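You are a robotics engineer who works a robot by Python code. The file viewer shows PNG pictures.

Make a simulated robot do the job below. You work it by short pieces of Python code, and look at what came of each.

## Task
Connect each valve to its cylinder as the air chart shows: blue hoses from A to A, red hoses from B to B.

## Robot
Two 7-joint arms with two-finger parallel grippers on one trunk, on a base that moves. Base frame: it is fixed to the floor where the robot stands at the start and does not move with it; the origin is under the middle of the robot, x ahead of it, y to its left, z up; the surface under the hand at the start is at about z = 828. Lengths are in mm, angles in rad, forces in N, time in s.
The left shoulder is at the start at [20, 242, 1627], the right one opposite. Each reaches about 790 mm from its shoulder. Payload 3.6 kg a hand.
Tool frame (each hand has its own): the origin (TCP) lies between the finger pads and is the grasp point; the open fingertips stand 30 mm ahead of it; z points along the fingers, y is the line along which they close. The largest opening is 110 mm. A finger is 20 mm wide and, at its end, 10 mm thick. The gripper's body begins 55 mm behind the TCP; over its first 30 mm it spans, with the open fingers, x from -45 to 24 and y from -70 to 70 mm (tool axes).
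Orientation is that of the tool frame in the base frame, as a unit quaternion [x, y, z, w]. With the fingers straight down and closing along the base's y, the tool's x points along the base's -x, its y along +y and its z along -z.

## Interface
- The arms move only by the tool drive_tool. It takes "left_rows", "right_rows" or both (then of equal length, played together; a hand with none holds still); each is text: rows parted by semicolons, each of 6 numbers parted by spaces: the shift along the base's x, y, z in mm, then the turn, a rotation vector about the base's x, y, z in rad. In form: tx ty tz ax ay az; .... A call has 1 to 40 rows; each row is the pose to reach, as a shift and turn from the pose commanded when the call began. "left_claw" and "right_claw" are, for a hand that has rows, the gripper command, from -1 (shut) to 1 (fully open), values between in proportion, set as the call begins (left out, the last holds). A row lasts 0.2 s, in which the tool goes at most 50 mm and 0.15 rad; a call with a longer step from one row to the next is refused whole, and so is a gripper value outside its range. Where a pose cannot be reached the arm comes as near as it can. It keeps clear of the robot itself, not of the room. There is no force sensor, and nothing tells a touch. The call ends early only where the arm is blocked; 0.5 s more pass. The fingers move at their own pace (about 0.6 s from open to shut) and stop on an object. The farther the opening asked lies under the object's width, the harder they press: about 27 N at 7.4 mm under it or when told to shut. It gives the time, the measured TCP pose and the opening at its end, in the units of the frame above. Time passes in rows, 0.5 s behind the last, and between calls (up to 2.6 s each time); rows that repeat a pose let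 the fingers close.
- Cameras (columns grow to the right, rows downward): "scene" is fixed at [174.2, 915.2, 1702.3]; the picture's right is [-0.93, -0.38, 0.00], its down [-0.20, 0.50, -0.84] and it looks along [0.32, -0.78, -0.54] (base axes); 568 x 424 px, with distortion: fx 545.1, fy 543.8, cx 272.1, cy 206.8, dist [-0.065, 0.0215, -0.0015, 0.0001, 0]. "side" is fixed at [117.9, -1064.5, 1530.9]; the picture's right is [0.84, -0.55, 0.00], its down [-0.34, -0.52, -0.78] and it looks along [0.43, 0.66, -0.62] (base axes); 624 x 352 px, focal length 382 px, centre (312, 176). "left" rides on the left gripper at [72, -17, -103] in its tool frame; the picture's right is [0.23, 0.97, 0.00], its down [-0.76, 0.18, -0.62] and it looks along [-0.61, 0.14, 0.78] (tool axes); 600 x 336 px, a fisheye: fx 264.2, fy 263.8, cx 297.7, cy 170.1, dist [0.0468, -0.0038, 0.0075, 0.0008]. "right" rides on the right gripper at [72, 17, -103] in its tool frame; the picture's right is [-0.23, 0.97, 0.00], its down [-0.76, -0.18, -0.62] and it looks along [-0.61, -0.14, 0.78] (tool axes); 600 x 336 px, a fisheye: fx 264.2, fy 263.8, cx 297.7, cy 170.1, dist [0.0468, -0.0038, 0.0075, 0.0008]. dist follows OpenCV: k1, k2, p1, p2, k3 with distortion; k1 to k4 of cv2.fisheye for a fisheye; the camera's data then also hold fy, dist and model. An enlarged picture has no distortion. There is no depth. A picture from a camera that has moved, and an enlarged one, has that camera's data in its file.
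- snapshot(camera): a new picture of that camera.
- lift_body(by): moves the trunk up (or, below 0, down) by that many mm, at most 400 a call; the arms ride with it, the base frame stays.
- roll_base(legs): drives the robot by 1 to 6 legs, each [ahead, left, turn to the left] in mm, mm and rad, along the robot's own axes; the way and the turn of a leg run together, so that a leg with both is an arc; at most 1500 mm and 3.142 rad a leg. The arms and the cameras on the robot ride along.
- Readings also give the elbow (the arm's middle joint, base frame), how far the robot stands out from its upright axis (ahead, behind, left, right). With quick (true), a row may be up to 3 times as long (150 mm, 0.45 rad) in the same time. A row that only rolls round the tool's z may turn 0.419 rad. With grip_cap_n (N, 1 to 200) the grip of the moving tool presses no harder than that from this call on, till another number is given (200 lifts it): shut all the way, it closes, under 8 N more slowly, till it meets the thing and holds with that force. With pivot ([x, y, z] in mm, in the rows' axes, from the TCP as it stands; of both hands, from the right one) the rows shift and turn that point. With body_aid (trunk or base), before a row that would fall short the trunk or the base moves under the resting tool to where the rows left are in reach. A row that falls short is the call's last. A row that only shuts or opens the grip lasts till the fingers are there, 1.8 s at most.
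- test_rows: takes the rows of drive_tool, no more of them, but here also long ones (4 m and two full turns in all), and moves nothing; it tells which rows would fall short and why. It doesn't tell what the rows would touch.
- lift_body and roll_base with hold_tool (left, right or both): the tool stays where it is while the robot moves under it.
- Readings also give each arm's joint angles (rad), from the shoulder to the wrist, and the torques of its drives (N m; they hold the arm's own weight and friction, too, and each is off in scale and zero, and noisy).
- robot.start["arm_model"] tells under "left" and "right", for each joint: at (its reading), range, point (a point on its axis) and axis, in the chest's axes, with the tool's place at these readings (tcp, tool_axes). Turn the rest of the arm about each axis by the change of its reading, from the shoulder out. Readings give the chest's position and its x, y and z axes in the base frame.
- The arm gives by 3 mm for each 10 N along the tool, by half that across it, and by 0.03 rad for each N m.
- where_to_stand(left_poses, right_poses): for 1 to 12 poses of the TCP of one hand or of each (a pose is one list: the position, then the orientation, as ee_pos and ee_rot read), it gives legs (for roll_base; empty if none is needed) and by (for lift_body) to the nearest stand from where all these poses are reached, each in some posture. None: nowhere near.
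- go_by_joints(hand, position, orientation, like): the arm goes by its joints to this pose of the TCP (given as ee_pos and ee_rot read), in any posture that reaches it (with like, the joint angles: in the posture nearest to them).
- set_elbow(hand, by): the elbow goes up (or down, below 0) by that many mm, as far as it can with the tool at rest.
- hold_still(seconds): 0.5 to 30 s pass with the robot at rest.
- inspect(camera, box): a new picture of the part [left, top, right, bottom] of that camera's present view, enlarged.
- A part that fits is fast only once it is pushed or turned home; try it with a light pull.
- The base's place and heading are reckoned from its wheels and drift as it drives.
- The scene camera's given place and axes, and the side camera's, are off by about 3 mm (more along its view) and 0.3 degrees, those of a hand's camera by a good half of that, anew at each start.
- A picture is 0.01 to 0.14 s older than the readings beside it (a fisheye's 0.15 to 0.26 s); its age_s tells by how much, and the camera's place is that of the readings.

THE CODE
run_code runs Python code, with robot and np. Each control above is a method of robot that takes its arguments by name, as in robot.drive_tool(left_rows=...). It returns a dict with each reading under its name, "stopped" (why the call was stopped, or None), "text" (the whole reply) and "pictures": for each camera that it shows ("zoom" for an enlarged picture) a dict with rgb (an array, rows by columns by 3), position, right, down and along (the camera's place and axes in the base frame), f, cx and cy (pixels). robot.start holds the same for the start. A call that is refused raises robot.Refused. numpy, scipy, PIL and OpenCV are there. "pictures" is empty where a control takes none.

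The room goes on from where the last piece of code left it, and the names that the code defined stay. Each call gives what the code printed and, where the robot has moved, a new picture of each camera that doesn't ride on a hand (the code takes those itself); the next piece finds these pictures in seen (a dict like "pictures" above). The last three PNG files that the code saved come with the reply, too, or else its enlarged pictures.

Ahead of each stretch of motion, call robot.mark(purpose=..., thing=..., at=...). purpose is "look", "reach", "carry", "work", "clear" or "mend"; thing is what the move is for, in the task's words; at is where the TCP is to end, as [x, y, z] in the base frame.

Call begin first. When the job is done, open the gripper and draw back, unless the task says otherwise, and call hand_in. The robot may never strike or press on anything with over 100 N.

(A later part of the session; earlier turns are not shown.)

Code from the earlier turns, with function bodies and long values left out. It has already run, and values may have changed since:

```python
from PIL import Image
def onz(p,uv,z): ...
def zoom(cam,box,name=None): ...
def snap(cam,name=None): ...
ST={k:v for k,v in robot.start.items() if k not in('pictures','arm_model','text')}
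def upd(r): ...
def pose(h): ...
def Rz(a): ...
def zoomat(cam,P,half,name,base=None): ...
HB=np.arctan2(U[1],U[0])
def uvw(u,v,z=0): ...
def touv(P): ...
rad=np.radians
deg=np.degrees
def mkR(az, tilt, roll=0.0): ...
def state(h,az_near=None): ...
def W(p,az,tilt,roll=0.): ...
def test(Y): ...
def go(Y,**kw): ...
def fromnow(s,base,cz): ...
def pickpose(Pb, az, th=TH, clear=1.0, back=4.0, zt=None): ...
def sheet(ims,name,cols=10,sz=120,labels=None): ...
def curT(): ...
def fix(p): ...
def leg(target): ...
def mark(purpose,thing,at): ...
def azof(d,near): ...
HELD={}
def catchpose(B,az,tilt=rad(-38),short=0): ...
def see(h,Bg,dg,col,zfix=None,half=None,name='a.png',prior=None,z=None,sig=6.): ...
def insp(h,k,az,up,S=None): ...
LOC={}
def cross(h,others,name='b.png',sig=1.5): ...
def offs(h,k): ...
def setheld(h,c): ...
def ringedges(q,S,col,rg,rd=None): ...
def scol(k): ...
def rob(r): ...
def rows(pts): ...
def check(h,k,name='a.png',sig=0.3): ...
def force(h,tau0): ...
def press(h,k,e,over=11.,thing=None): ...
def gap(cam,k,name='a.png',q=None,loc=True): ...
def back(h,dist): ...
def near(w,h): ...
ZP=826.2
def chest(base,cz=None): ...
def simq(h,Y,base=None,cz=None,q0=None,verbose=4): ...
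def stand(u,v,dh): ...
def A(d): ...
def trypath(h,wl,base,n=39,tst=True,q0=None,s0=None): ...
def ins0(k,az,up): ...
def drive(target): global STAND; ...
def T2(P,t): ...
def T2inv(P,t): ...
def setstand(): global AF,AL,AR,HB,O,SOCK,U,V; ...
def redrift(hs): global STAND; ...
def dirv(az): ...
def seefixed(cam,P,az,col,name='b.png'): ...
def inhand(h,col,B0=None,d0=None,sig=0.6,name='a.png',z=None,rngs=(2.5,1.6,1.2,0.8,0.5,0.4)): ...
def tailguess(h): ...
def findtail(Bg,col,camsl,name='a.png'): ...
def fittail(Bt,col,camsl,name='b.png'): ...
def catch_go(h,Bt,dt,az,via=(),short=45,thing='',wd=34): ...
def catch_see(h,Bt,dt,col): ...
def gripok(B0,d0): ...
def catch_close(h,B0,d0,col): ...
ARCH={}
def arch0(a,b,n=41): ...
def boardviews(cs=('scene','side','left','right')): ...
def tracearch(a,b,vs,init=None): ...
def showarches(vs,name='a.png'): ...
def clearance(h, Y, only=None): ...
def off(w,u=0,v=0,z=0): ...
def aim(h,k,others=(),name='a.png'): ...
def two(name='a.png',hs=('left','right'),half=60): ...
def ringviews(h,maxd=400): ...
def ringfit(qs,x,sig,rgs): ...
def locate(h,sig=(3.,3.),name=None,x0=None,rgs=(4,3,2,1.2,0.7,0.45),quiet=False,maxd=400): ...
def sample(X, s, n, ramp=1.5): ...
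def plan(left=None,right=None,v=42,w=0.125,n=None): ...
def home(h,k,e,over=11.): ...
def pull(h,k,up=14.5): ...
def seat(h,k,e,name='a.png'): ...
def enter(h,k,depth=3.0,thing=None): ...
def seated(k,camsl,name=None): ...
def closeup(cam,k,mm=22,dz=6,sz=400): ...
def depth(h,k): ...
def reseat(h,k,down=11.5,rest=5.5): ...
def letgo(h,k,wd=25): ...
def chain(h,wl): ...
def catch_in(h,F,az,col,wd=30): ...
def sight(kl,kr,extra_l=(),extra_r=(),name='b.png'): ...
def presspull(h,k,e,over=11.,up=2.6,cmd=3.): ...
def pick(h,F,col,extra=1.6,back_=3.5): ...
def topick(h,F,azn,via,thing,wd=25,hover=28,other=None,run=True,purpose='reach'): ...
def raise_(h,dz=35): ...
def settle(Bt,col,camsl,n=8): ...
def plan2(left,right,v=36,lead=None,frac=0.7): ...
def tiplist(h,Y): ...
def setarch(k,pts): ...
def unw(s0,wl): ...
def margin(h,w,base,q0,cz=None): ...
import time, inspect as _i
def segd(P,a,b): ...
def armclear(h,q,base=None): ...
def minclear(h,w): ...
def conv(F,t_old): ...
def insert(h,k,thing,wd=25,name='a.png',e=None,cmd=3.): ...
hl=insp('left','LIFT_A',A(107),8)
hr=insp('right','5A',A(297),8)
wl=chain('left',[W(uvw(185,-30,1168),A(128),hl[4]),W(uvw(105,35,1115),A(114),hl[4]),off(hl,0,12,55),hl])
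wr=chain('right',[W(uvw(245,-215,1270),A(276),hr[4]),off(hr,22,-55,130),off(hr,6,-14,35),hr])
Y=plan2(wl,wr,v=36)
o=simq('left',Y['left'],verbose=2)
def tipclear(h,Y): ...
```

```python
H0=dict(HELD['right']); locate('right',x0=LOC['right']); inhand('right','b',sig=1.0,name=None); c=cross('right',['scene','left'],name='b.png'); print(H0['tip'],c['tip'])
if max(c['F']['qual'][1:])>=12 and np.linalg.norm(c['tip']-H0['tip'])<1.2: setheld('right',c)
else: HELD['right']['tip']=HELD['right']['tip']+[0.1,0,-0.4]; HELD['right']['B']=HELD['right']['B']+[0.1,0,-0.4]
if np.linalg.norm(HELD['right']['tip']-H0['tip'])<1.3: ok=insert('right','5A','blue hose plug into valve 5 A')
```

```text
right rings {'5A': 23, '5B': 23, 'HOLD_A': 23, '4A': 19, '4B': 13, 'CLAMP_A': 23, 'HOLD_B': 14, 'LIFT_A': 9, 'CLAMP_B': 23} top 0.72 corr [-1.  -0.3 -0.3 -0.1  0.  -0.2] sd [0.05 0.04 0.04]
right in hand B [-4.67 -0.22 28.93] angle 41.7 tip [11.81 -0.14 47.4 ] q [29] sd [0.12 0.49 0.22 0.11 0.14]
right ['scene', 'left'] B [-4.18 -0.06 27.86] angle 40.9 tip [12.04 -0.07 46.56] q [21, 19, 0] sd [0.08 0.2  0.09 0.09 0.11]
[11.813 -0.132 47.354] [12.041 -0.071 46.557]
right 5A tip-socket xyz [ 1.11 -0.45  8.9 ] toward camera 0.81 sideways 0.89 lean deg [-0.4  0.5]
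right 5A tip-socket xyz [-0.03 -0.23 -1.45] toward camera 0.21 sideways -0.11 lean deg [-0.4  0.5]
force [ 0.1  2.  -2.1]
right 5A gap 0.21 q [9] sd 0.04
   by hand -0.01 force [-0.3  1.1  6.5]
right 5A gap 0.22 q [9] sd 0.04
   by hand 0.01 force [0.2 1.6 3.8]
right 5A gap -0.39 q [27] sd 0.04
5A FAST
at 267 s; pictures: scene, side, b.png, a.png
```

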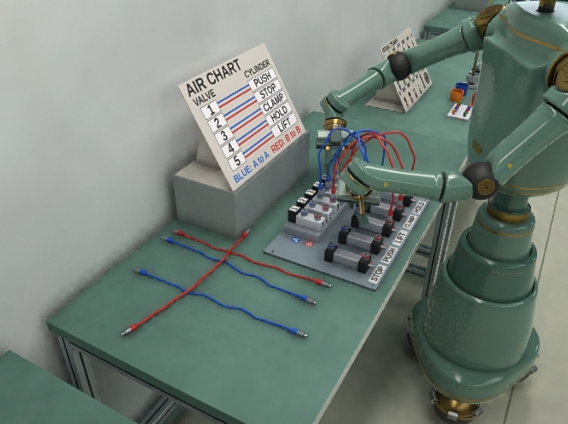

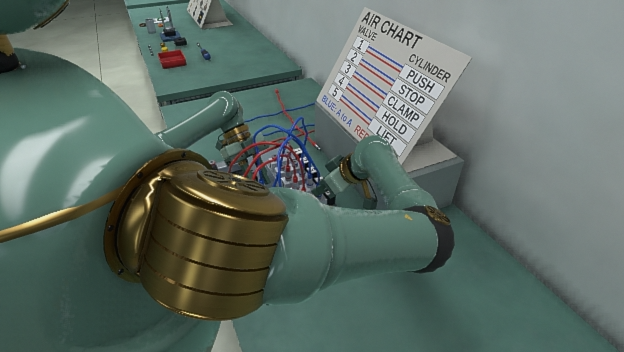

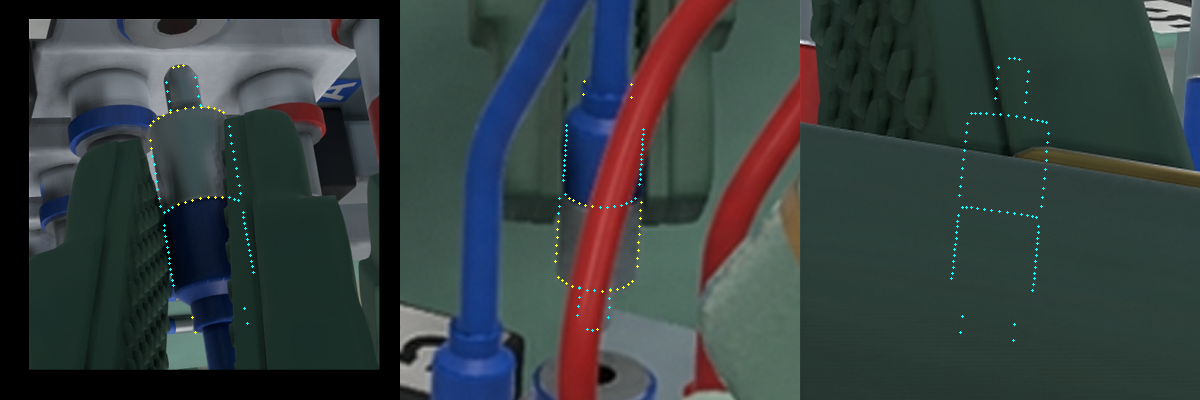

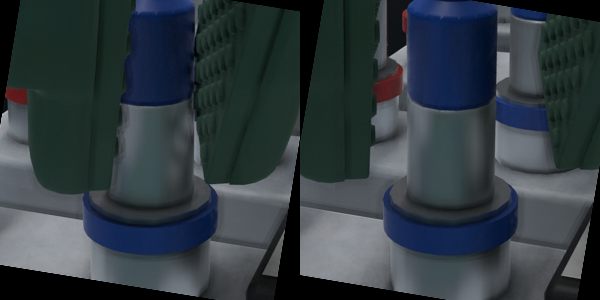

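```python
z=snap('scene'); q=fix(z)
px={'R4left':(127,331),'R4right':(245,233),'R5far':(179,233),'R5near':(320,284),'B2far':(168,239),'B2near':(305,299),'B1far':(141,272),'B1near':(296,333)}
G={}
for k,u in px.items(): G[k]=onz(q,u,ZP); print(k,touv(G[k]).round())
print('bench corner',touv(onz(q,(48,326),820)).round(),'edge',touv(onz(q,(186,423),820)).round(),touv(onz(q,(318,423),820)).round())
az0={'R4left':90,'R4right':270,'R5far':0,'R5near':180,'B2far':0,'B2near':180,'B1far':0,'B1near':180}; FL={}; ims=[]
for k in px:
    try:
        FL[k]=seefixed('scene',G[k],A(az0[k]),'r' if k[0]=='R' else 'b',name=None); ims+=FL[k]['ims']
    except Exception as e: print(k,e)
sheet(ims,'a.png',cols=4,sz=260,labels=list(FL))
zoom('scene',[90,200,360,402],'b')
```

```text
R4left [376. 634. 826.]
R4right [346. 188. 826.]
R5far [505. 278. 826.]
R5near [ 72. 281. 826.]
B2far [514. 316. 826.]
B2near [ 80. 347. 826.]
B1far [485. 461. 826.]
B1near [ 48. 454. 826.]
bench corner [547. 709. 820.] edge [123. 755. 820.] [-92. 634. 820.]
scene [372.9 626.5 826.2] az 75.7 [44]
scene [342.7 190.4 826.2] az 277.0 [45]
scene [510.  276.4 826.2] az -2.0 [47]
scene [ 69.7 274.7 826.2] az 180.8 [47]
scene [514.8 317.3 826.2] az -0.7 [48]
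scene [ 75.5 345.3 826.2] az 175.9 [44]
scene [487.2 459.4 826.2] az 0.1 [50]
scene [ 46.9 451.  826.2] az 179.7 [45]
at 267 s; pictures: a.png, b.png
```

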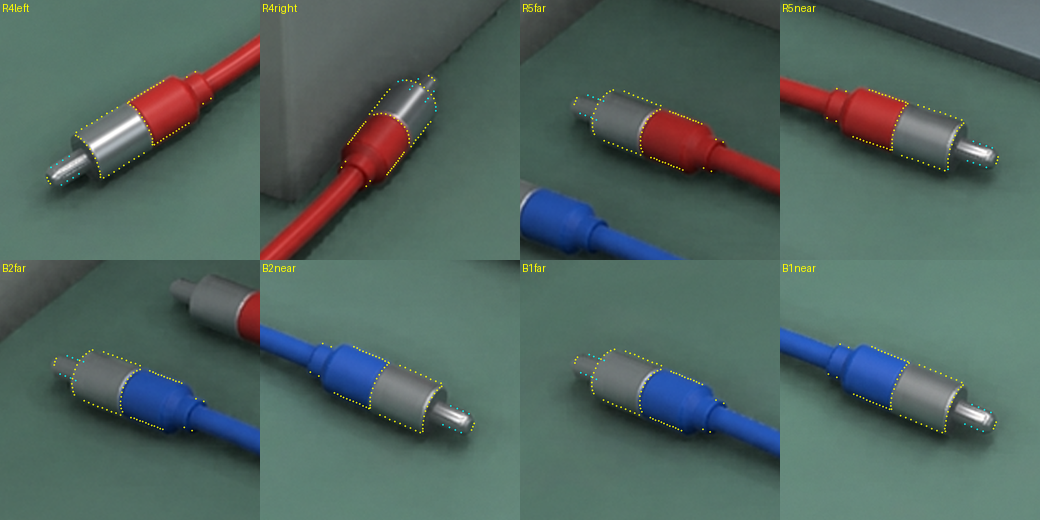

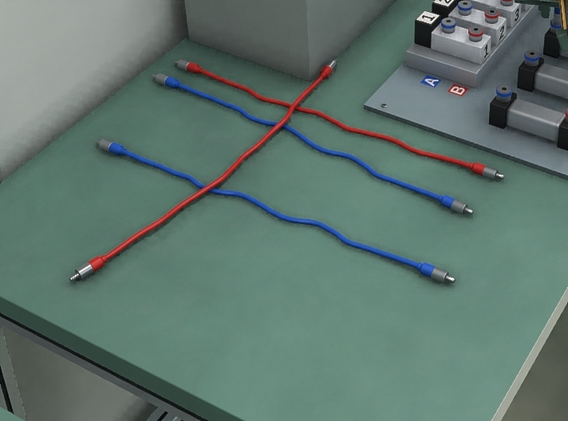

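```python
for u in ((318,423),(360,347),(400,275),(440,203)): print('front edge',touv(onz(q,u,820)).round())
mir=np.array([1,1,1,1,1,1,1.])
qLp=np.array([0.88,0.67,-1.27,0.88,0.39,-0.89,1.3]); qLi=np.array([1.05,0.4,-1.2,1.1,2.0,-1.2,0.]); qRi=np.array([1.06,-0.1,-1.7,1.55,1.2,-2.2,0.])
# which j7 fits: try a few seeds
def bestm(h,w,Dn,seeds):
    return max((margin(h,w,Dn,s) for s in seeds),key=lambda a:a[0])
Dn=stand(-275,350,-0.6)
for nm,h,w in (('B1far','left',pickpose(FL['B1far']['B'],azof(FL['B1far']['d'],0),zt=819)),('R4left','left',pickpose(FL['R4left']['B'],azof(FL['R4left']['d'],A(75)),zt=819)),('2A','left',ins0('2A',A(60),0)),('STOP_A','right',ins0('STOP_A',A(125),0)),('PUSH_A','right',ins0('PUSH_A',A(188),0)),('PUSH_B','right',ins0('PUSH_B',A(180),0))):
    S=[]
    for j7 in (-2.5,-1.2,0,1.2,2.5):
        s=(qLi if h=='left' else qRi).copy(); s[6]=j7; m,qq=margin(h,w,Dn,s); S.append((round(m,2),qq.round(2).tolist()))
    print(nm,max(S))
```

```text
front edge [-92. 634. 820.]
front edge [-89. 419. 820.]
front edge [-86. 145. 820.]
front edge [ -84. -242.  820.]
B1far (np.float64(0.77), [0.99, 0.91, -1.66, 1.17, 0.35, -0.82, -1.02])
R4left (np.float64(0.71), [1.08, 0.89, -1.82, 1.11, 1.4, -1.74, -0.08])
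2A (np.float64(0.6), [1.26, 0.33, -1.57, 1.0, 2.21, -1.02, -0.82])
STOP_A (np.float64(0.29), [0.81, -0.11, -1.52, 1.53, 0.98, -2.37, 2.7])
PUSH_A (np.float64(0.63), [1.3, 0.49, -1.93, 1.88, 0.69, -0.95, 1.42])
PUSH_B (np.float64(0.32), [1.42, 0.55, -2.23, 2.19, 0.48, -1.21, 1.99])
at 267 s; pictures: none, as the robot has not moved
```

```python
def pkp(k,az0_): return pickpose(FL[k]['B'],azof(FL[k]['d'],A(az0_)),zt=819)
REQ=[('R4l','left',[pkp('R4left',75)],[1.08,0.89,-1.82,1.11,1.4,-1.74,-0.08]),
 ('B1f','left',[pkp('B1far',0)],[0.99,0.91,-1.66,1.17,0.35,-0.82,-1.02]),
 ('B2f','left',[pkp('B2far',0)],[0.99,0.7,-1.4,0.8,0.35,-0.82,-1.2]),
 ('R5f','left',[pkp('R5far',0)],[0.99,0.7,-1.4,0.8,0.35,-0.82,-1.2]),
 ('2A','left',[ins0('2A',A(62),0)],[1.26,0.33,-1.57,1.0,2.21,-1.02,-0.82]),
 ('1A','left',[ins0('1A',A(52),0)],[1.26,0.33,-1.57,1.0,2.21,-1.02,-0.82]),
 ('SA','right',[ins0('STOP_A',A(122),0)],[0.81,-0.11,-1.52,1.53,0.98,-2.37,2.7]),
 ('SB','right',[ins0('STOP_B',A(200),0)],[1.42,0.55,-2.23,2.19,0.48,-1.21,1.99]),
 ('PA','right',[ins0('PUSH_A',A(188),0)],[1.3,0.49,-1.93,1.88,0.69,-0.95,1.42]),
 ('PB','right',[ins0('PUSH_B',A(185),0)],[1.42,0.55,-2.23,2.19,0.48,-1.21,1.99])]
t0=time.time()
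for u in (-285,):
  for v in (260,310,360,410):
    for dh in (-0.55,-0.68,-0.8):
        Dn=stand(u,v,dh); out=[]
        for nm,h,ws,s in REQ:
            w=ws[0]; m=margin(h,w,Dn,np.array(s))[0]; wr_=w[:3]-190*mkR(*w[3:])[:,2]; d=np.linalg.norm(wr_[:2]-Dn[:2])
            out.append('%s %.2f'%(nm,m)+('(%d)'%d if h=='right' else ''))
        print((u,v,dh),' '.join(out))
print(time.time()-t0)
```

```text
(-285, 260, -0.55) R4l 0.61 B1f 0.68 B2f 0.35 R5f 0.28 2A 0.88 1A 0.85 SA 0.04(306) SB 0.39(204) PA 0.62(308) PB 0.32(236)
(-285, 260, -0.68) R4l 0.74 B1f 0.80 B2f 0.57 R5f 0.54 2A 0.99 1A 0.87 SA -0.50(306) SB 0.46(204) PA 0.63(308) PB 0.40(236)
(-285, 260, -0.8) R4l 0.82 B1f 0.88 B2f 0.72 R5f 0.70 2A 0.92 1A 0.87 SA -0.79(306) SB 0.53(204) PA 0.52(308) PB 0.47(236)
(-285, 310, -0.55) R4l 0.61 B1f 0.68 B2f 0.16 R5f -0.05 2A 0.68 1A 0.73 SA 0.18(305) SB 0.34(239) PA 0.61(341) PB 0.31(277)
(-285, 310, -0.68) R4l 0.75 B1f 0.81 B2f 0.47 R5f 0.39 2A 0.89 1A 0.87 SA 0.07(305) SB 0.42(239) PA 0.72(341) PB 0.40(277)
(-285, 310, -0.8) R4l 0.85 B1f 0.90 B2f 0.65 R5f 0.60 2A 1.01 1A 0.90 SA -0.35(305) SB 0.50(239) PA 0.62(341) PB 0.48(277)
(-285, 360, -0.55) R4l 0.57 B1f 0.63 B2f -0.07 R5f -0.21 2A 0.40 1A 0.50 SA 0.25(312) SB 0.33(278) PA 0.63(378) PB 0.33(320)
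(-285, 360, -0.68) R4l 0.73 B1f 0.79 B2f 0.30 R5f 0.14 2A 0.68 1A 0.74 SA 0.20(312) SB 0.42(278) PA 0.75(378) PB 0.42(320)
(-285, 360, -0.8) R4l 0.84 B1f 0.89 B2f 0.53 R5f 0.44 2A 0.87 1A 0.89 SA 0.09(312) SB 0.50(278) PA 0.70(378) PB 0.51(320)
(-285, 410, -0.55) R4l 0.48 B1f 0.55 B2f -0.39 R5f -0.42 2A -0.07 1A 0.07 SA 0.33(326) SB 0.35(321) PA 0.68(418) PB 0.37(365)
(-285, 410, -0.68) R4l 0.68 B1f 0.73 B2f -0.17 R5f -0.23 2A 0.36 1A 0.49 SA 0.33(326) SB 0.44(321) PA 0.80(418) PB 0.47(365)
(-285, 410, -0.8) R4l 0.81 B1f 0.86 B2f 0.35 R5f 0.17 2A 0.63 1A 0.72 SA 0.21(326) SB 0.54(321) PA 0.77(418) PB 0.57(365)
9.131744384765625
at 267 s; pictures: none, as the robot has not moved
```

```python
P=tracearch('5A','LIFT_A',boardviews()); print(np.array([touv(p) for p in P[::5]]).round().astype(int).tolist())
D=stand(-288,368,-0.75); print('leg',leg(D))
wl0=chain('left',[back('left',50),W(uvw(40,120,1030),A(118),rad(-25)),W(uvw(-10,185,1080),A(135),rad(-5))]); wr0=chain('right',[back('right',60),W(uvw(215,-225,1070),A(290),rad(-32)),W(uvw(150,-260,1160),A(278),rad(-32))])
Y=plan(left=wl0,right=wr0); print(len(Y['left']),test(Y)); print(clearance('left',Y['left'][1:])); print(clearance('right',Y['right'][1:]))
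ol=simq('left',Y['left'],verbose=1); orr=simq('right',Y['right'],verbose=1)
b0=np.array(ST['robot x, y, heading']); L=leg(D); cz=ST['chest position'][2]
def along(L,t,b0):
    ph=L[2]*t; d=Rz(b0[2]+ph/2)[:2,:2]@(np.array(L[:2])*t)*np.sinc(ph/2/np.pi); return np.r_[b0[:2]+d,b0[2]+ph]
for t in np.linspace(0,1,7):
    b=along(L,t,b0); a=fromnow(Y['left'][-1],b,cz); c=fromnow(Y['right'][-1],b,cz)
    print(touv(np.r_[b[:2],0])[:2].round(),'L',touv(a[:3]).round(),minclear('left',a),armclear('left',ol[-1][0],b)[:2],'R',touv(c[:3]).round(),minclear('right',c),armclear('right',orr[-1][0],b)[:2])
pk=pkp('R4left',75)
print('left'); s0=a; wl=unw(s0,[W(uvw(335,500,960),A(80),rad(35)),pk+[0,0,28,0,0,0],pk]); o=trypath('left',wl,D,q0=ol[-1][0],s0=s0,tst=False)
hold=W(uvw(215,390,1295),A(80),rad(-36))
o=trypath('left',unw(pk,[pk+[0,0,35,0,0,0],W(uvw(345,560,1010),A(77),rad(27)),W(uvw(290,450,1190),A(78),rad(-10)),hold,W(uvw(200,200,1100),A(78),rad(-38)),ins0('2B',A(78),20),ins0('2B',A(78),0)]),D,q0=o[-1][0],s0=pk,tst=False)
tl=hold[:3]-148*dirv(hold[3])+[0,0,-311]; print(touv(tl))
o=trypath('right',unw(c,[W(uvw(0,120,1150),A(185),rad(-38)),W(uvw(75,250,1080),A(175),rad(-38)),catchpose(tl,A(175)),W(uvw(60,200,980),A(190),rad(-38)),ins0('STOP_B',A(200),0)]),D,q0=orr[-1][0],s0=c,tst=False)
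```

```text
[[208, -100, 930], [202, -106, 978], [181, -111, 1022], [159, -93, 1060], [134, -55, 1074], [100, -28, 1054], [84, -18, 1010], [87, -10, 960], [91, 0, 911]]
leg [-74.3257007372904, 780.7579746544325, -1.3496905435631565]
11 every row is in reach
{'4B-HOLD_B': '87(row 0,fing) end 268', '3A-CLAMP_A': '90(row 0,body) end 254', '3B-CLAMP_B': '58(row 0,fing) end 246', '5B-LIFT_B': '57(row 0,fing) end 189', '4A-HOLD_A': '117(row 0,fing) end 276', '5A-LIFT_A': '12(row 0,fing) end 205'}
{'4B-HOLD_B': '82(row 0,fing) end 132', '3A-CLAMP_A': '104(row 0,fing) end 170', '3B-CLAMP_B': '122(row 0,fing) end 165', '5B-LIFT_B': '39(row 0,fing) end 169', '4A-HOLD_A': '64(row 0,fing) end 128', '5A-LIFT_A': '19(row 0,fing) end 156'}
  0 [ 0.71  0.08 -0.22  1.08  1.65 -2.19 -0.83] err 0.1 elbow uvz [-208.    3. 1061.]
  10 [ 1.    0.63 -0.58  1.5   2.1  -2.6   0.18] err 0.0 elbow uvz [-282.  138. 1157.]
  max err 0.1 min elbow bend 1.08 max |j5,j6,j7| [2.1  2.6  0.83]
  0 [ 1.03  0.51 -1.23  1.23  1.99 -1.11 -0.72] err 0.1 elbow uvz [ 171. -499. 1138.]
  10 [ 1.49  1.06 -1.3   2.24  1.96 -1.38  0.45] err 0.0 elbow uvz [ 191. -644. 1275.]
  max err 0.1 min elbow bend 1.23 max |j5,j6,j7| [2.04 1.38 0.72]
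[-274. -358.] L [ -10.  185. 1080.] 189 (259, array([-282.,  138., 1157.])) R [ 150. -260. 1160.] 128 (261, array([ 191., -644., 1275.]))
[-345. -249.] L [  33.  221. 1080.] 223 (275, array([-243.,  236., 1157.])) R [  89. -248. 1160.] 105 (242, array([  44., -632., 1275.]))
[-391. -127.] L [  83.  247. 1080.] 243 (288, array([-183.,  323., 1157.])) R [  33. -223. 1160.] 91 (227, array([ -97., -587., 1275.]))
[-408.    3.] L [ 137.  262. 1080.] 237 (283, array([-105.,  395., 1157.])) R [ -16. -186. 1160.] 87 (224, array([-224., -511., 1275.]))
[-396.  132.] L [ 193.  263. 1080.] 230 (277, array([ -13.,  447., 1157.])) R [ -56. -139. 1160.] 104 (234, array([-331., -410., 1275.]))
[-355.  256.] L [ 248.  253. 1080.] 223 (271, array([  89.,  478., 1157.])) R [ -84.  -84. 1160.] 133 (257, array([-413., -286., 1275.]))
[-288.  368.] L [ 300.  230. 1080.] 217 (265, array([ 194.,  485., 1157.])) R [-100.  -24. 1160.] 142 (275, array([-465., -148., 1275.]))
left
  0 [ 1.    0.64 -0.59  1.51  2.11 -2.6   0.19] err 0.0 elbow uvz [ 195.  488. 1157.]
  9 [ 0.91  0.9  -0.74  1.69  2.12 -2.62  0.45] err 0.2 elbow uvz [ 197.  567. 1169.]
  19 [ 0.71  1.05 -0.76  1.68  1.96 -2.61  0.46] err 0.0 elbow uvz [ 179.  623. 1168.]
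  28 [ 0.47  1.08 -0.69  1.52  1.53 -2.41  0.15] err 0.0 elbow uvz [ 157.  650. 1151.]
  38 [ 0.44  0.96 -0.79  1.18  1.08 -2.   -0.17] err 0.0 elbow uvz [ 145.  630. 1117.]
  max err 0.2 min elbow bend 1.18 max |j5,j6,j7| [2.13 2.63 0.49]
  0 [ 0.43  0.98 -0.78  1.22  1.11 -2.04 -0.15] err 0.2 elbow uvz [ 146.  636. 1122.]
  9 [ 0.44  1.5  -0.42  1.85  2.07 -2.14 -0.  ] err 0.0 elbow uvz [ 153.  715. 1271.]
  19 [ 0.82  1.75 -0.31  2.06  2.71 -1.64 -0.03] err 0.0 elbow uvz [ 117.  747. 1345.]
  28 [ 0.69  0.87 -0.42  2.05  1.89 -1.73  0.27] err 0.0 elbow uvz [ 177.  585. 1138.]
  38 [ 0.63  0.34 -0.61  1.49  1.29 -1.42 -0.1 ] err 0.0 elbow uvz [ 105.  456. 1052.]
  max err 0.2 min elbow bend 1.22 max |j5,j6,j7| [2.71 2.25 0.33]
[189.3   244.248 984.   ]
  0 [ 1.49  1.05 -1.3   2.25  1.94 -1.38  0.49] err 0.1 elbow uvz [-461. -149. 1275.]
  9 [ 1.56  0.47 -1.47  2.28  1.45 -1.54  1.47] err 0.0 elbow uvz [-283. -122. 1273.]
  19 [ 1.45 -0.12 -1.68  1.82  1.21 -1.64  1.86] err 0.0 elbow uvz [-152.    4. 1232.]
  28 [ 1.33 -0.03 -1.78  1.68  0.98 -1.28  1.52] err 0.0 elbow uvz [-176.  -13. 1193.]
  38 [ 1.24  0.4  -1.97  2.03  0.66 -0.97  1.25] err 0.0 elbow uvz [-285.  -94. 1167.]
  max err 0.1 min elbow bend 1.38 max |j5,j6,j7| [1.94 1.73 1.96]
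at 267 s; pictures: scene, side, 2311_zoom.png, 2313_zoom.png
```

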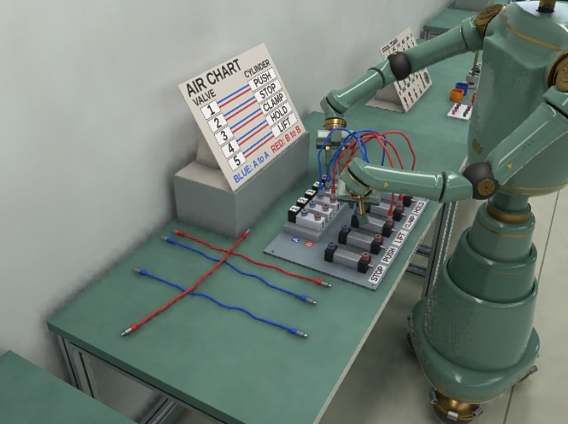

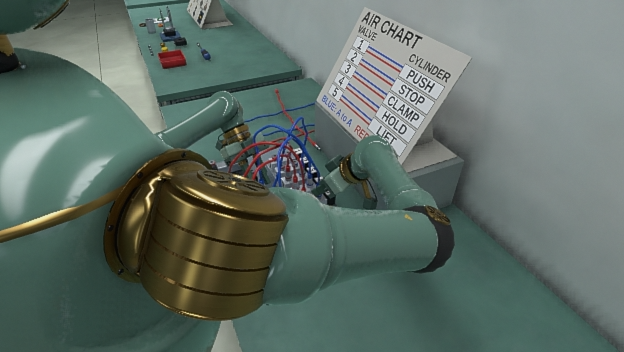

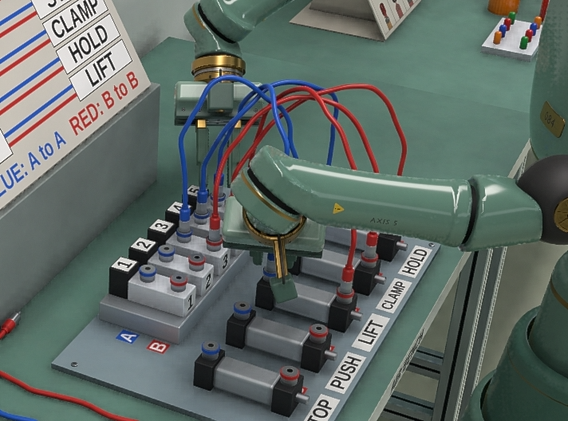

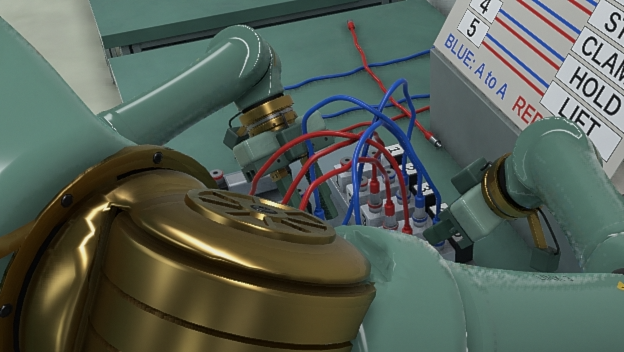

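```python
mark('clear','blue hose 5 to LIFT',Y['right'][-1]); r=go(Y)
if not r['stopped']:
    mark('reach','red hose for valve 2',pk); r=drive(D)
    print(ST['robot x, y, heading'],D,touv(state('left')[:3]),touv(state('right')[:3]),ST['chest position'])
    x=locate('right',sig=(12,15),rgs=(16,12,8,5,3,2,1.2,0.7,0.45),maxd=520,name='a.png')
    Image.fromarray(np.hstack([np.asarray(snap(h)['rgb']).astype(np.uint8) for h in('left','right')])).save('b.png')
```

```text
[88.7, 81.6, -0.885] [82.028 65.83  -0.865] [ 296.759  236.526 1080.4  ] [-108.972  -11.938 1159.4  ] [104.3, 62.4, 1293.1]
right rings {'HOLD_B': 22, 'STOP_B': 20, 'LIFT_A': 10, 'CLAMP_A': 23, 'PUSH_A': 22, 'HOLD_A': 23, '4B': 15, '3B': 15, 'STOP_A': 20} top 0.89 corr [-5.7  3.3  6.5  3.3 26.  -9.8] sd [0.19 0.1  0.06]
at 274 s; pictures: scene, side, a.png, b.png
```

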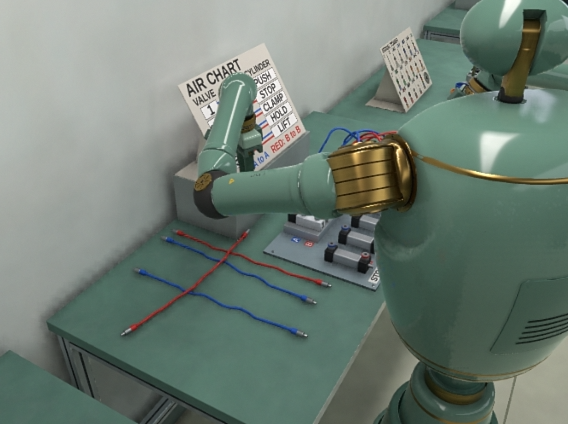

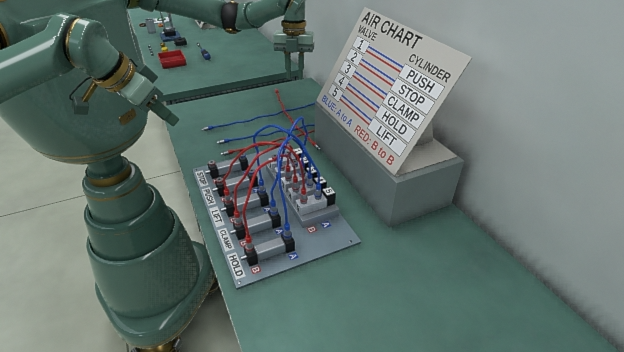

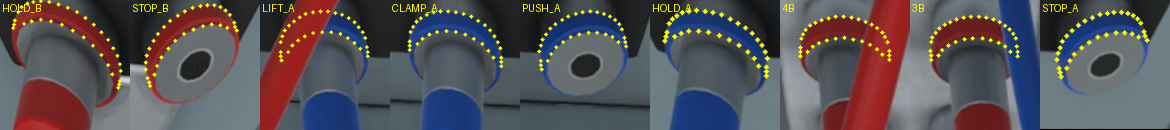

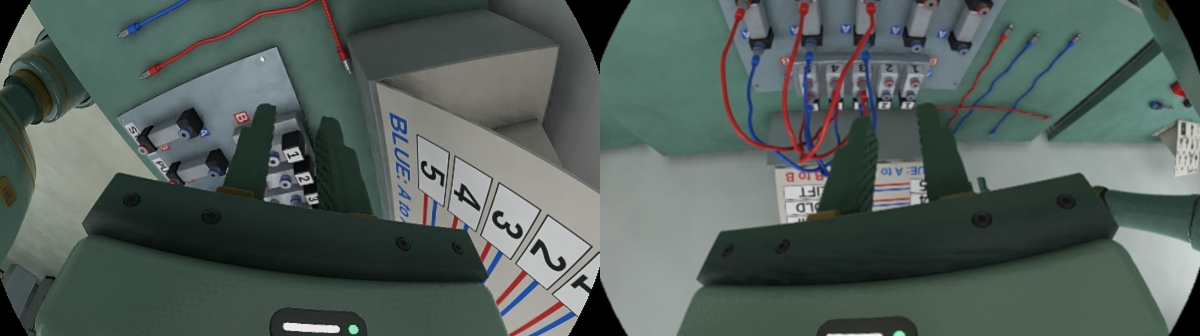

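```python
t_old=curT().copy(); redrift(['right'])
for h in('left','right'): locate(h,sig=(6,8),rgs=(8,5,3,2,1.2,0.7,0.45),maxd=480)
redrift(['left','right'])
for h in('left','right'): locate(h,sig=(6,8),rgs=(5,3,2,1.2,0.7,0.45),maxd=480)
FL={k:conv(F,t_old) for k,F in FL.items()}
Dn=ST['robot x, y, heading']; print(touv(np.r_[Dn[:2],0]),Dn[2]-HB)
F4=seefixed('scene',FL['R4left']['B'],A(75),'r')
vs=boardviews()
for k in list(ARCH):
    P=tracearch(*k,vs); print(k,np.array([touv(p) for p in P[::5]]).round().astype(int).tolist())
showarches([vs[1],vs[3]])
```

```text
stand [-16.4  -1.2 -10.3  -0.1] moved [-7.1 -3.4 -0.1] -27.9
left rings {'1A': 14, 'STOP_A': 22, '2A': 21, 'PUSH_A': 13, 'STOP_B': 22} top 0.84 corr [ 2.  -1.7 -0.  -2.7 -1.5 -1.9] sd [0.21 0.24 0.14]
right rings {'STOP_B': 20, 'LIFT_A': 10, 'CLAMP_A': 23, 'PUSH_A': 21, 'HOLD_A': 23} top 0.89 corr [ 0.6  0.3  0.2  0.8 -0.8 -0.9] sd [0.31 0.27 0.15]
stand [-17.2  -1.1 -10.3  -0.1] moved [-0.7  0.1 -0.1] -0.0
left rings {'1A': 14, 'STOP_A': 22, '2A': 21, 'PUSH_A': 15, 'STOP_B': 22} top 0.87 corr [ 1.3 -1.5  0.1 -2.7 -1.5 -1.9] sd [0.21 0.23 0.14]
right rings {'STOP_B': 20, 'LIFT_A': 10, 'CLAMP_A': 23, 'PUSH_A': 21, 'HOLD_A': 23} top 0.89 corr [ 0.7  0.1 -0.5  0.8 -0.8 -0.9] sd [0.31 0.28 0.15]
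[-286.089  377.812    0.   ] -0.7423554703569613
scene [373.  626.4 826.2] az 75.7 [46]
('4B', 'HOLD_B') [[168, -50, 932], [168, -63, 983], [153, -78, 1030], [113, -87, 1058], [71, -113, 1068], [43, -153, 1056], [15, -171, 1016], [0, -175, 965], [0, -176, 912]]
('3A', 'CLAMP_A') [[208, 0, 931], [215, -3, 981], [217, -7, 1030], [201, -20, 1073], [172, -53, 1085], [141, -77, 1058], [119, -88, 1013], [100, -90, 963], [92, -88, 911]]
('3B', 'CLAMP_B') [[168, 0, 931], [164, -9, 980], [149, -26, 1025], [132, -59, 1057], [96, -90, 1062], [51, -103, 1046], [18, -103, 1009], [3, -92, 962], [0, -88, 911]]
('5B', 'LIFT_B') [[168, -100, 931], [165, -106, 982], [152, -115, 1030], [121, -103, 1064], [83, -76, 1070], [47, -52, 1044], [20, -34, 1005], [4, -12, 961], [0, 0, 911]]
('4A', 'HOLD_A') [[208, -50, 931], [198, -53, 978], [182, -66, 1023], [157, -79, 1062], [118, -103, 1072], [94, -140, 1053], [88, -166, 1012], [90, -174, 962], [92, -176, 911]]
('5A', 'LIFT_A') [[208, -100, 931], [200, -101, 981], [182, -95, 1026], [160, -77, 1065], [133, -40, 1080], [104, -7, 1062], [88, 6, 1016], [89, 2, 964], [92, 0, 911]]
at 274 s; pictures: b.png, a.png
```

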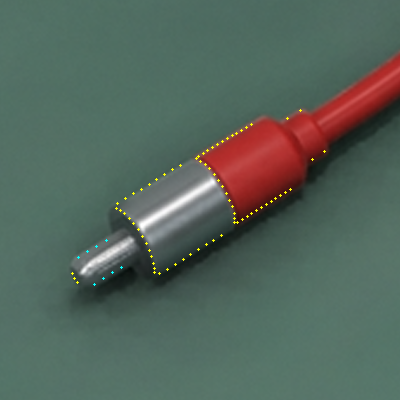

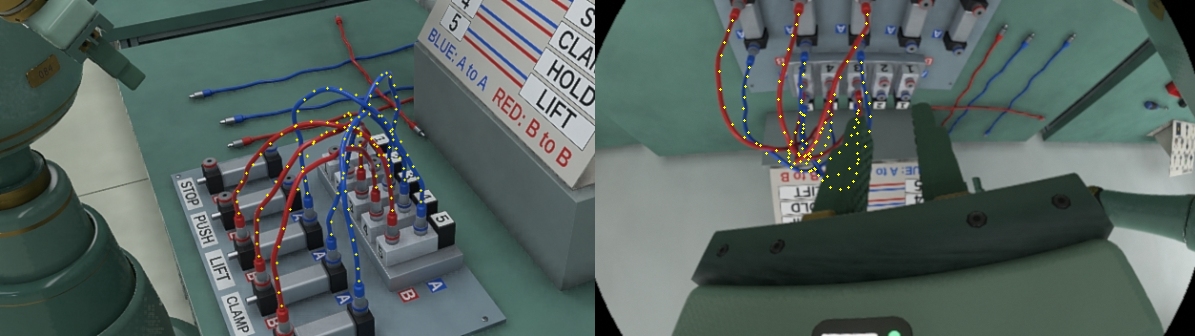

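```python
hold=W(uvw(235,375,1290),A(74),rad(-36)); tl=hold[:3]-148*dirv(hold[3])+[0,0,-311]; print(touv(tl))
for ac,af in ((190,160),(190,170),(195,180)):
    wl=chain('right',[W(uvw(-10,110,1140),A(195),rad(-38)),W(uvw(70,205,1070),A(ac),rad(-38)),catchpose(tl,A(ac)),W(uvw(70,205,985),A((ac+af)/2),rad(-38)),ins0('STOP_B',A(af),10),ins0('STOP_B',A(af),-22)])
    Y=plan(right=wl,v=44); print(ac,af,len(Y['right']),test(Y)); o=simq('right',Y['right'],verbose=0); print(o[-1][0].round(2),min(armclear('right',a[0])[0] for a in o),minclear('right',Y['right']))
via=[W(uvw(330,480,985),A(70),rad(30))]
topick('left',F4,A(75),via,'red hose for valve 2',run=False)
pk=pickpose(F4['B'],azof(F4['d'],A(75)),zt=819)
wl=chain('left',via+[pk,W(uvw(350,560,1010),A(76),rad(27)),W(uvw(300,450,1185),A(75),rad(-10)),hold,W(uvw(215,200,1090),A(70),rad(-38)),ins0('2B',A(66),20),ins0('2B',A(66),-22)]); Y=plan(left=wl,n=40); print(test(Y)); o=simq('left',Y['left'],verbose=8)
```

```text
[194.206 232.733 979.   ]
190 160 19 every row is in reach
[ 0.94  0.24 -1.82  1.97  0.66 -1.73  2.05] 162 137
190 170 19 every row is in reach
[ 0.97  0.31 -1.81  2.    0.6  -1.54  1.82] 162 137
195 180 19 every row is in reach
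[ 0.95  0.38 -1.77  2.01  0.57 -1.35  1.53] 155 128
13 every row is in reach {'4B-HOLD_B': '405(row 0,motor) end 514', '3A-CLAMP_A': '328(row 0,motor) end 454', '3B-CLAMP_B': '361(row 0,motor) end 465', '5B-LIFT_B': '432(row 0,motor) end 535', '4A-HOLD_A': '389(row 0,motor) end 503', '5A-LIFT_A': '364(row 0,motor) end 487'}
every row is in reach
  0 [ 1.04  0.71 -0.7   1.54  2.1  -2.5   0.15] err 0.0 elbow uvz [ 199.  519. 1170.]
  4 [ 0.85  1.02 -0.79  1.75  2.01 -2.55  0.28] err 0.0 elbow uvz [ 187.  619. 1179.]
  9 [ 0.5   1.05 -0.77  1.48  1.38 -2.26  0.  ] err 0.0 elbow uvz [ 153.  656. 1142.]
  14 [ 0.46  1.23 -0.63  1.62  1.6  -2.23 -0.03] err 0.0 elbow uvz [ 155.  692. 1188.]
  19 [ 0.71  1.42 -0.44  1.83  2.33 -2.3   0.09] err 0.0 elbow uvz [ 159.  714. 1260.]
  24 [ 0.94  1.38 -0.27  1.91  2.7  -2.1   0.21] err 0.0 elbow uvz [ 168.  704. 1270.]
  29 [ 0.79  0.93 -0.34  1.96  2.18 -1.91  0.2 ] err 0.0 elbow uvz [ 185.  604. 1164.]
  34 [ 0.73  0.44 -0.49  1.62  1.66 -1.78 -0.08] err 0.0 elbow uvz [ 136.  481. 1080.]
  39 [ 0.68  0.22 -0.51  1.25  1.4  -1.51 -0.45] err 0.0 elbow uvz [  91.  432. 1054.]
  max err 0.1 min elbow bend 1.17 max |j5,j6,j7| [2.7  2.56 0.45]
at 274 s; pictures: scene, side
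```

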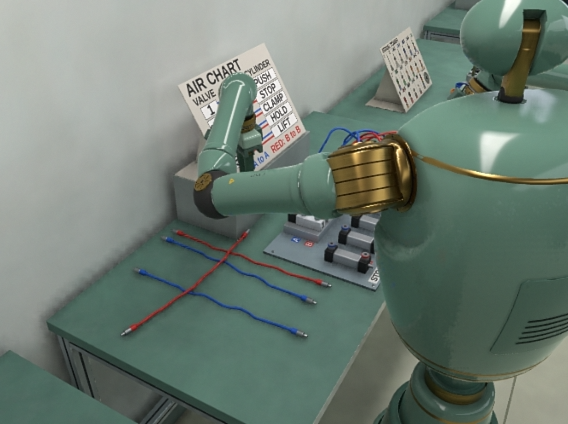

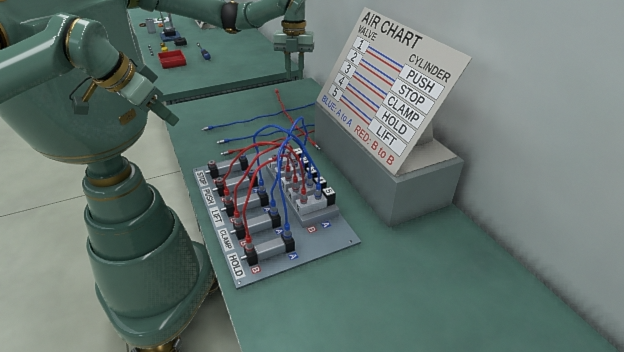

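```python
ok=topick('left',F4,A(75),via,'red hose for valve 2')
if ok:
    F=see('left',F4['B'],F4['d'],'r',zfix=ZP,sig=3.); print(touv(F['B']),deg(azof(F['d'],A(75))-HB))
```

```text
13 every row is in reach {'4B-HOLD_B': '405(row 0,motor) end 514', '3A-CLAMP_A': '328(row 0,motor) end 454', '3B-CLAMP_B': '361(row 0,motor) end 465', '5B-LIFT_B': '432(row 0,motor) end 535', '4A-HOLD_A': '389(row 0,motor) end 503', '5A-LIFT_A': '364(row 0,motor) end 487'}
B [778.74 234.15 823.51] d [ 0.393  0.919 -0.006] sd [0.11 0.15 0.45 0.06 0.23] q [65] {}
[375.259 626.905 823.506] 75.01581044430384
at 277 s; pictures: scene, side, a.png
```

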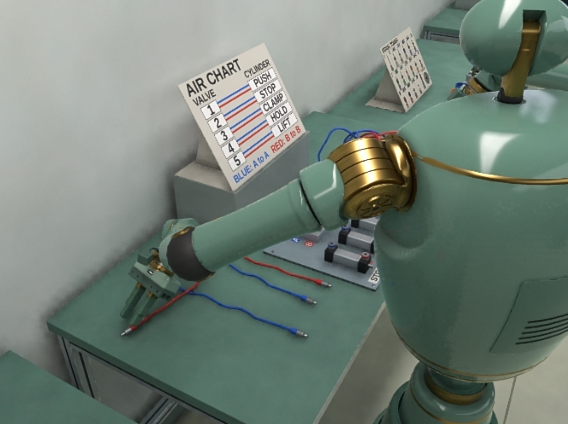

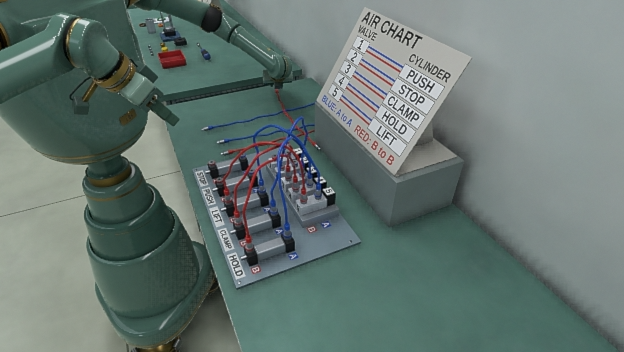

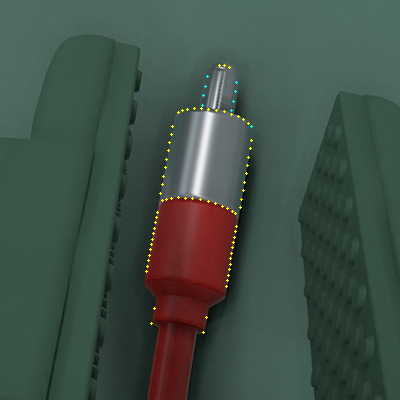

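```python
F2=pick('left',F,'r',extra=-0.3,back_=3.5)
Hh=HELD['left']; n_=np.array([Hh['d'][2],0,-Hh['d'][0]]); dep=(Hh['B']-np.array([-10,0,30.]))@n_
if 11.3<ST['left_grip_width']<13 and dep>4.2:
    mark('carry','red hose for valve 2',hold); ok=raise_('left'); print(ok)
    wl=chain('left',[W(uvw(350,560,1010),A(75),rad(27)),W(uvw(305,455,1180),A(75),rad(-10)),hold]); wr=chain('right',[W(uvw(-10,110,1140),A(195),rad(-38)),W(uvw(70,205,1075),A(190),rad(-38))])
    Y=plan(left=wl,right=wr,v=40); print(len(Y['right']),test(Y)); o=simq('left',Y['left'])
```

```text
touch force [-0.8  1.2 -5.7] corner z 820.0 asked 817.2
expected [-3.71 -0.24 31.72] width 12.0
left in hand B [-4.08  0.06 30.96] angle 40.3 tip [11.93  0.21 49.83] q [42] sd [0.17 0.19 0.52 0.05 0.17]
front corner over shoulder 6.6, axis inside the pad 3.9
at 279 s; pictures: scene, side, a.png
```

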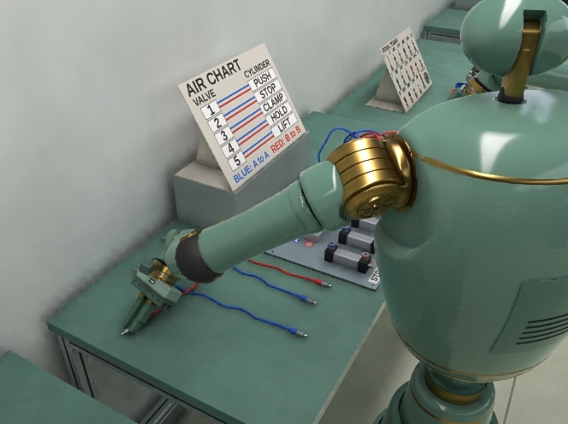

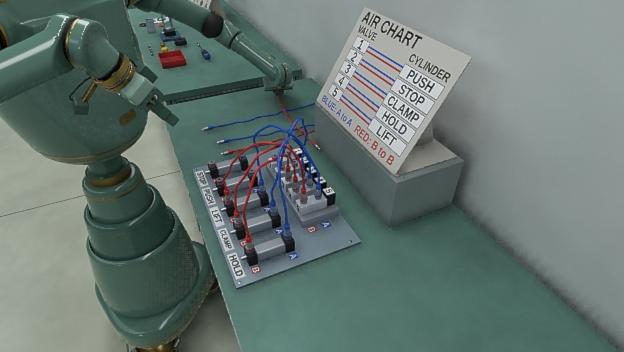

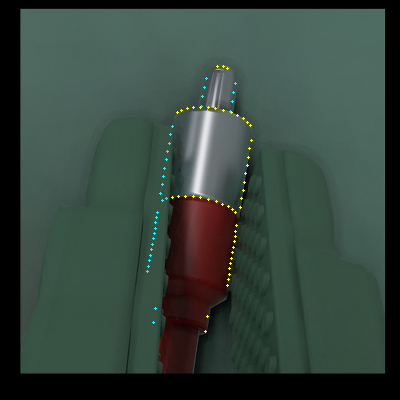

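```python
inhand('left','r',sig=8.,name=None); gripok(HELD['left']['B'],HELD['left']['d'])
inhand('left','r',B0=np.array([-3.5,0,28.5]),sig=8.,name='a.png'); gripok(HELD['left']['B'],HELD['left']['d'])
p,R=pose('left'); zoomat('scene',p+R@np.array([0,0,28.]),47,'b')
```

```text
left in hand B [-4.02  0.08 30.82] angle 40.4 tip [12.03  0.2  49.67] q [43] sd [0.17 0.2  0.53 0.05 0.17]
front corner over shoulder 6.5, axis inside the pad 4.0
left in hand B [-4.14  0.07 31.14] angle 40.7 tip [11.99  0.19 49.91] q [43] sd [0.17 0.2  0.52 0.05 0.17]
front corner over shoulder 6.7, axis inside the pad 3.7
at 279 s; pictures: a.png, b.png
```

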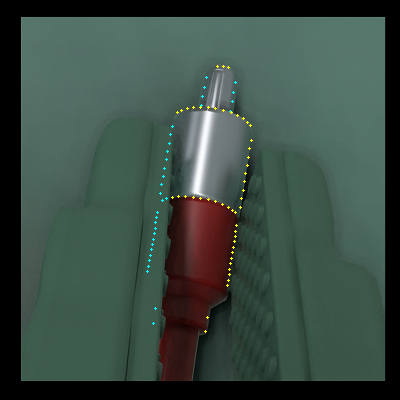

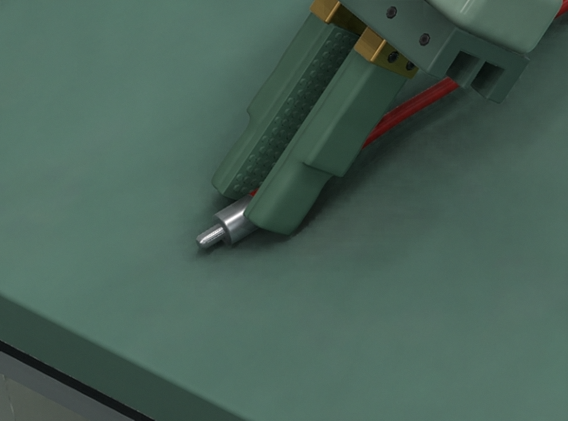

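```python
mark('carry','red hose for valve 2',hold); ok=raise_('left'); print(ok)
wl=chain('left',[W(uvw(350,560,1010),A(75),rad(27)),W(uvw(305,455,1180),A(75),rad(-10)),hold]); wr=chain('right',[W(uvw(-10,110,1140),A(195),rad(-38)),W(uvw(70,205,1075),A(190),rad(-38))])
Y=plan(left=wl,right=wr,v=40); print(len(Y['right']),test(Y)); o=simq('left',Y['left']); print(clearance('right',Y['right']))
```

```text
width 12.1
left in hand B [-4.15  0.07 31.11] angle 40.3 tip [11.86  0.11 49.98] q [40] sd [0.16 0.18 0.49 0.06 0.17]
front corner over shoulder 6.7, axis inside the pad 3.7
True
15 every row is in reach
  0 [ 0.53  1.06 -0.87  1.36  1.28 -2.15 -0.06] err 0.0 elbow uvz [ 155.  656. 1146.]
  3 [ 0.55  1.34 -0.69  1.71  1.75 -2.19 -0.03] err 0.0 elbow uvz [ 158.  704. 1222.]
  7 [ 0.77  1.45 -0.52  1.82  2.31 -2.22  0.01] err 0.0 elbow uvz [ 157.  717. 1269.]
  10 [ 0.94  1.41 -0.42  1.86  2.6  -2.19  0.14] err 0.0 elbow uvz [ 164.  708. 1273.]
  14 [ 1.03  1.35 -0.34  1.93  2.69 -2.03  0.23] err 0.0 elbow uvz [ 173.  694. 1270.]
  max err 0.0 min elbow bend 1.36 max |j5,j6,j7| [2.69 2.23 0.23]
{'4B-HOLD_B': '175(row 0,fing) end 245', '3A-CLAMP_A': '208(row 5,fing) end 222', '3B-CLAMP_B': '165(row 0,fing) end 213', '5B-LIFT_B': '138(row 3,fing) end 198', '4A-HOLD_A': '203(row 2,fing) end 252', '5A-LIFT_A': '137(row 6,fing) end 164'}
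at 281 s; pictures: scene, side, a.png
```

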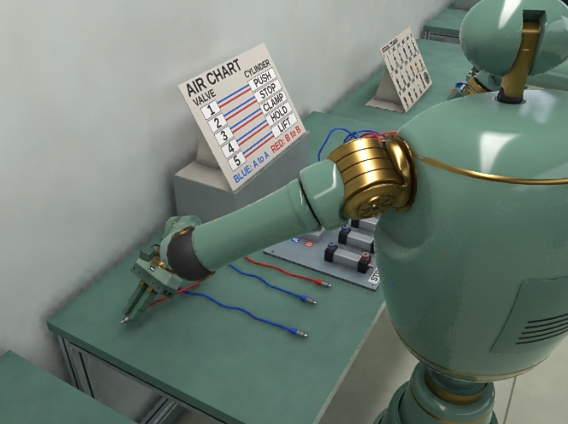

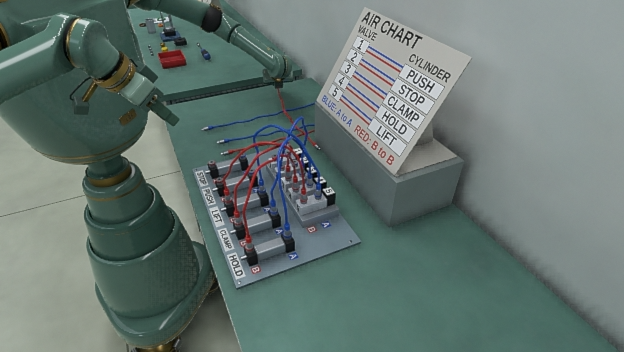

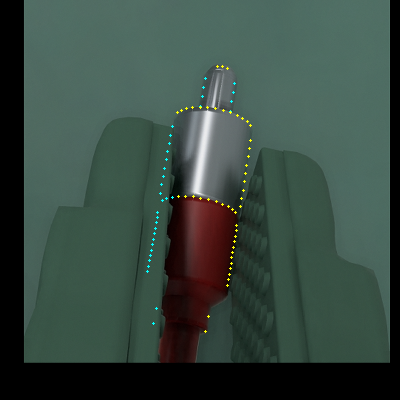

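```python
wl=chain('left',[W(uvw(348,525,1000),A(75),rad(27)),W(uvw(315,405,1140),A(75),rad(-8)),hold])
Y=plan(left=wl,right=wr,v=38); t=test(Y); print(len(Y['right']),t)
if t.startswith('every'):
    go(Y); print(ST['left_grip_width']); inhand('left','r',sig=1.5,name=None); gripok(HELD['left']['B'],HELD['left']['d'])
    Bt=findtail(tailguess('left')-25*dirv(state('left')[3]),'r',['scene','right','side'])
```

```text
16 every row is in reach
12.1
left in hand B [-3.73  0.05 30.18] angle 40.9 tip [12.47 -0.01 48.89] q [29] sd [0.16 0.51 0.3  0.06 0.17]
front corner over shoulder 6.2, axis inside the pad 4.6
tail [201.7 218.8 989.4] guess [194. 229. 975.] res [0.5 0.5]
at 289 s; pictures: scene, side, a.png
```

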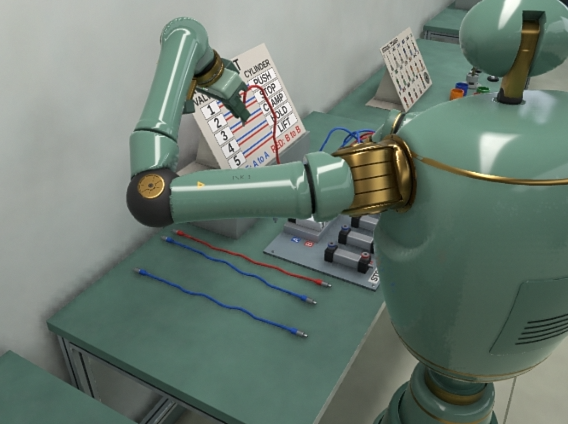

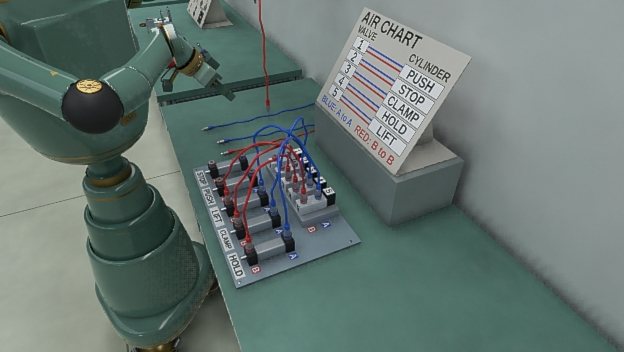

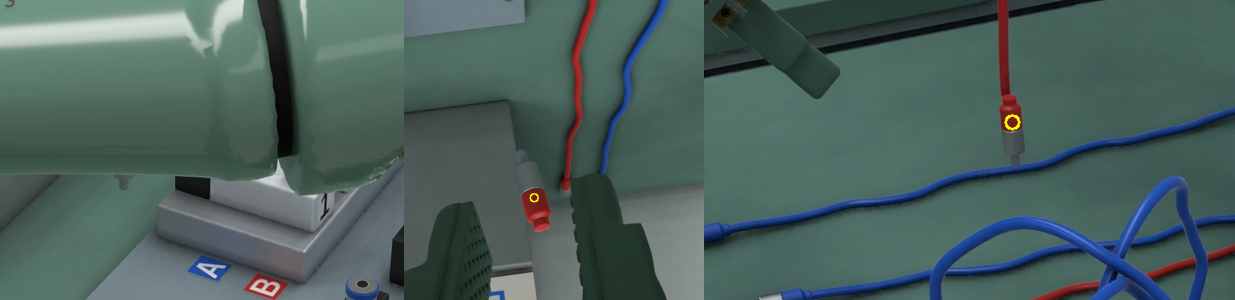

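```python
upd(robot.hold_still(seconds=2.0))
Bt=findtail(Bt,'r',['right','side']); Bt,dt=fittail(Bt,'r',['right','side'])
```

```text
views 1 guess [202. 219. 989.]
Traceback (most recent call last):
  File "code167", line 2, in <module>
    Bt=findtail(Bt,'r',['right','side']); Bt,dt=fittail(Bt,'r',['right','side'])
                                                ~~~~~~~^^^^^^^^^^^^^^^^^^^^^^^^^
  File "code66", line 5, in fittail
    b=snap(c); dist=np.linalg.norm(Bt-b['position']); z=zoomat(c,Bt,max(40*b['f']/dist,{'scene':47,'side':52}.get(c,28)),None,b); vs.append(prep(z) if c in('scene','side') else handview(z))
                                   ~~^~~~~~~~~~~~~~
TypeError: unsupported operand type(s) for -: 'NoneType' and 'float'
at 294 s; pictures: scene, side, a.png
```

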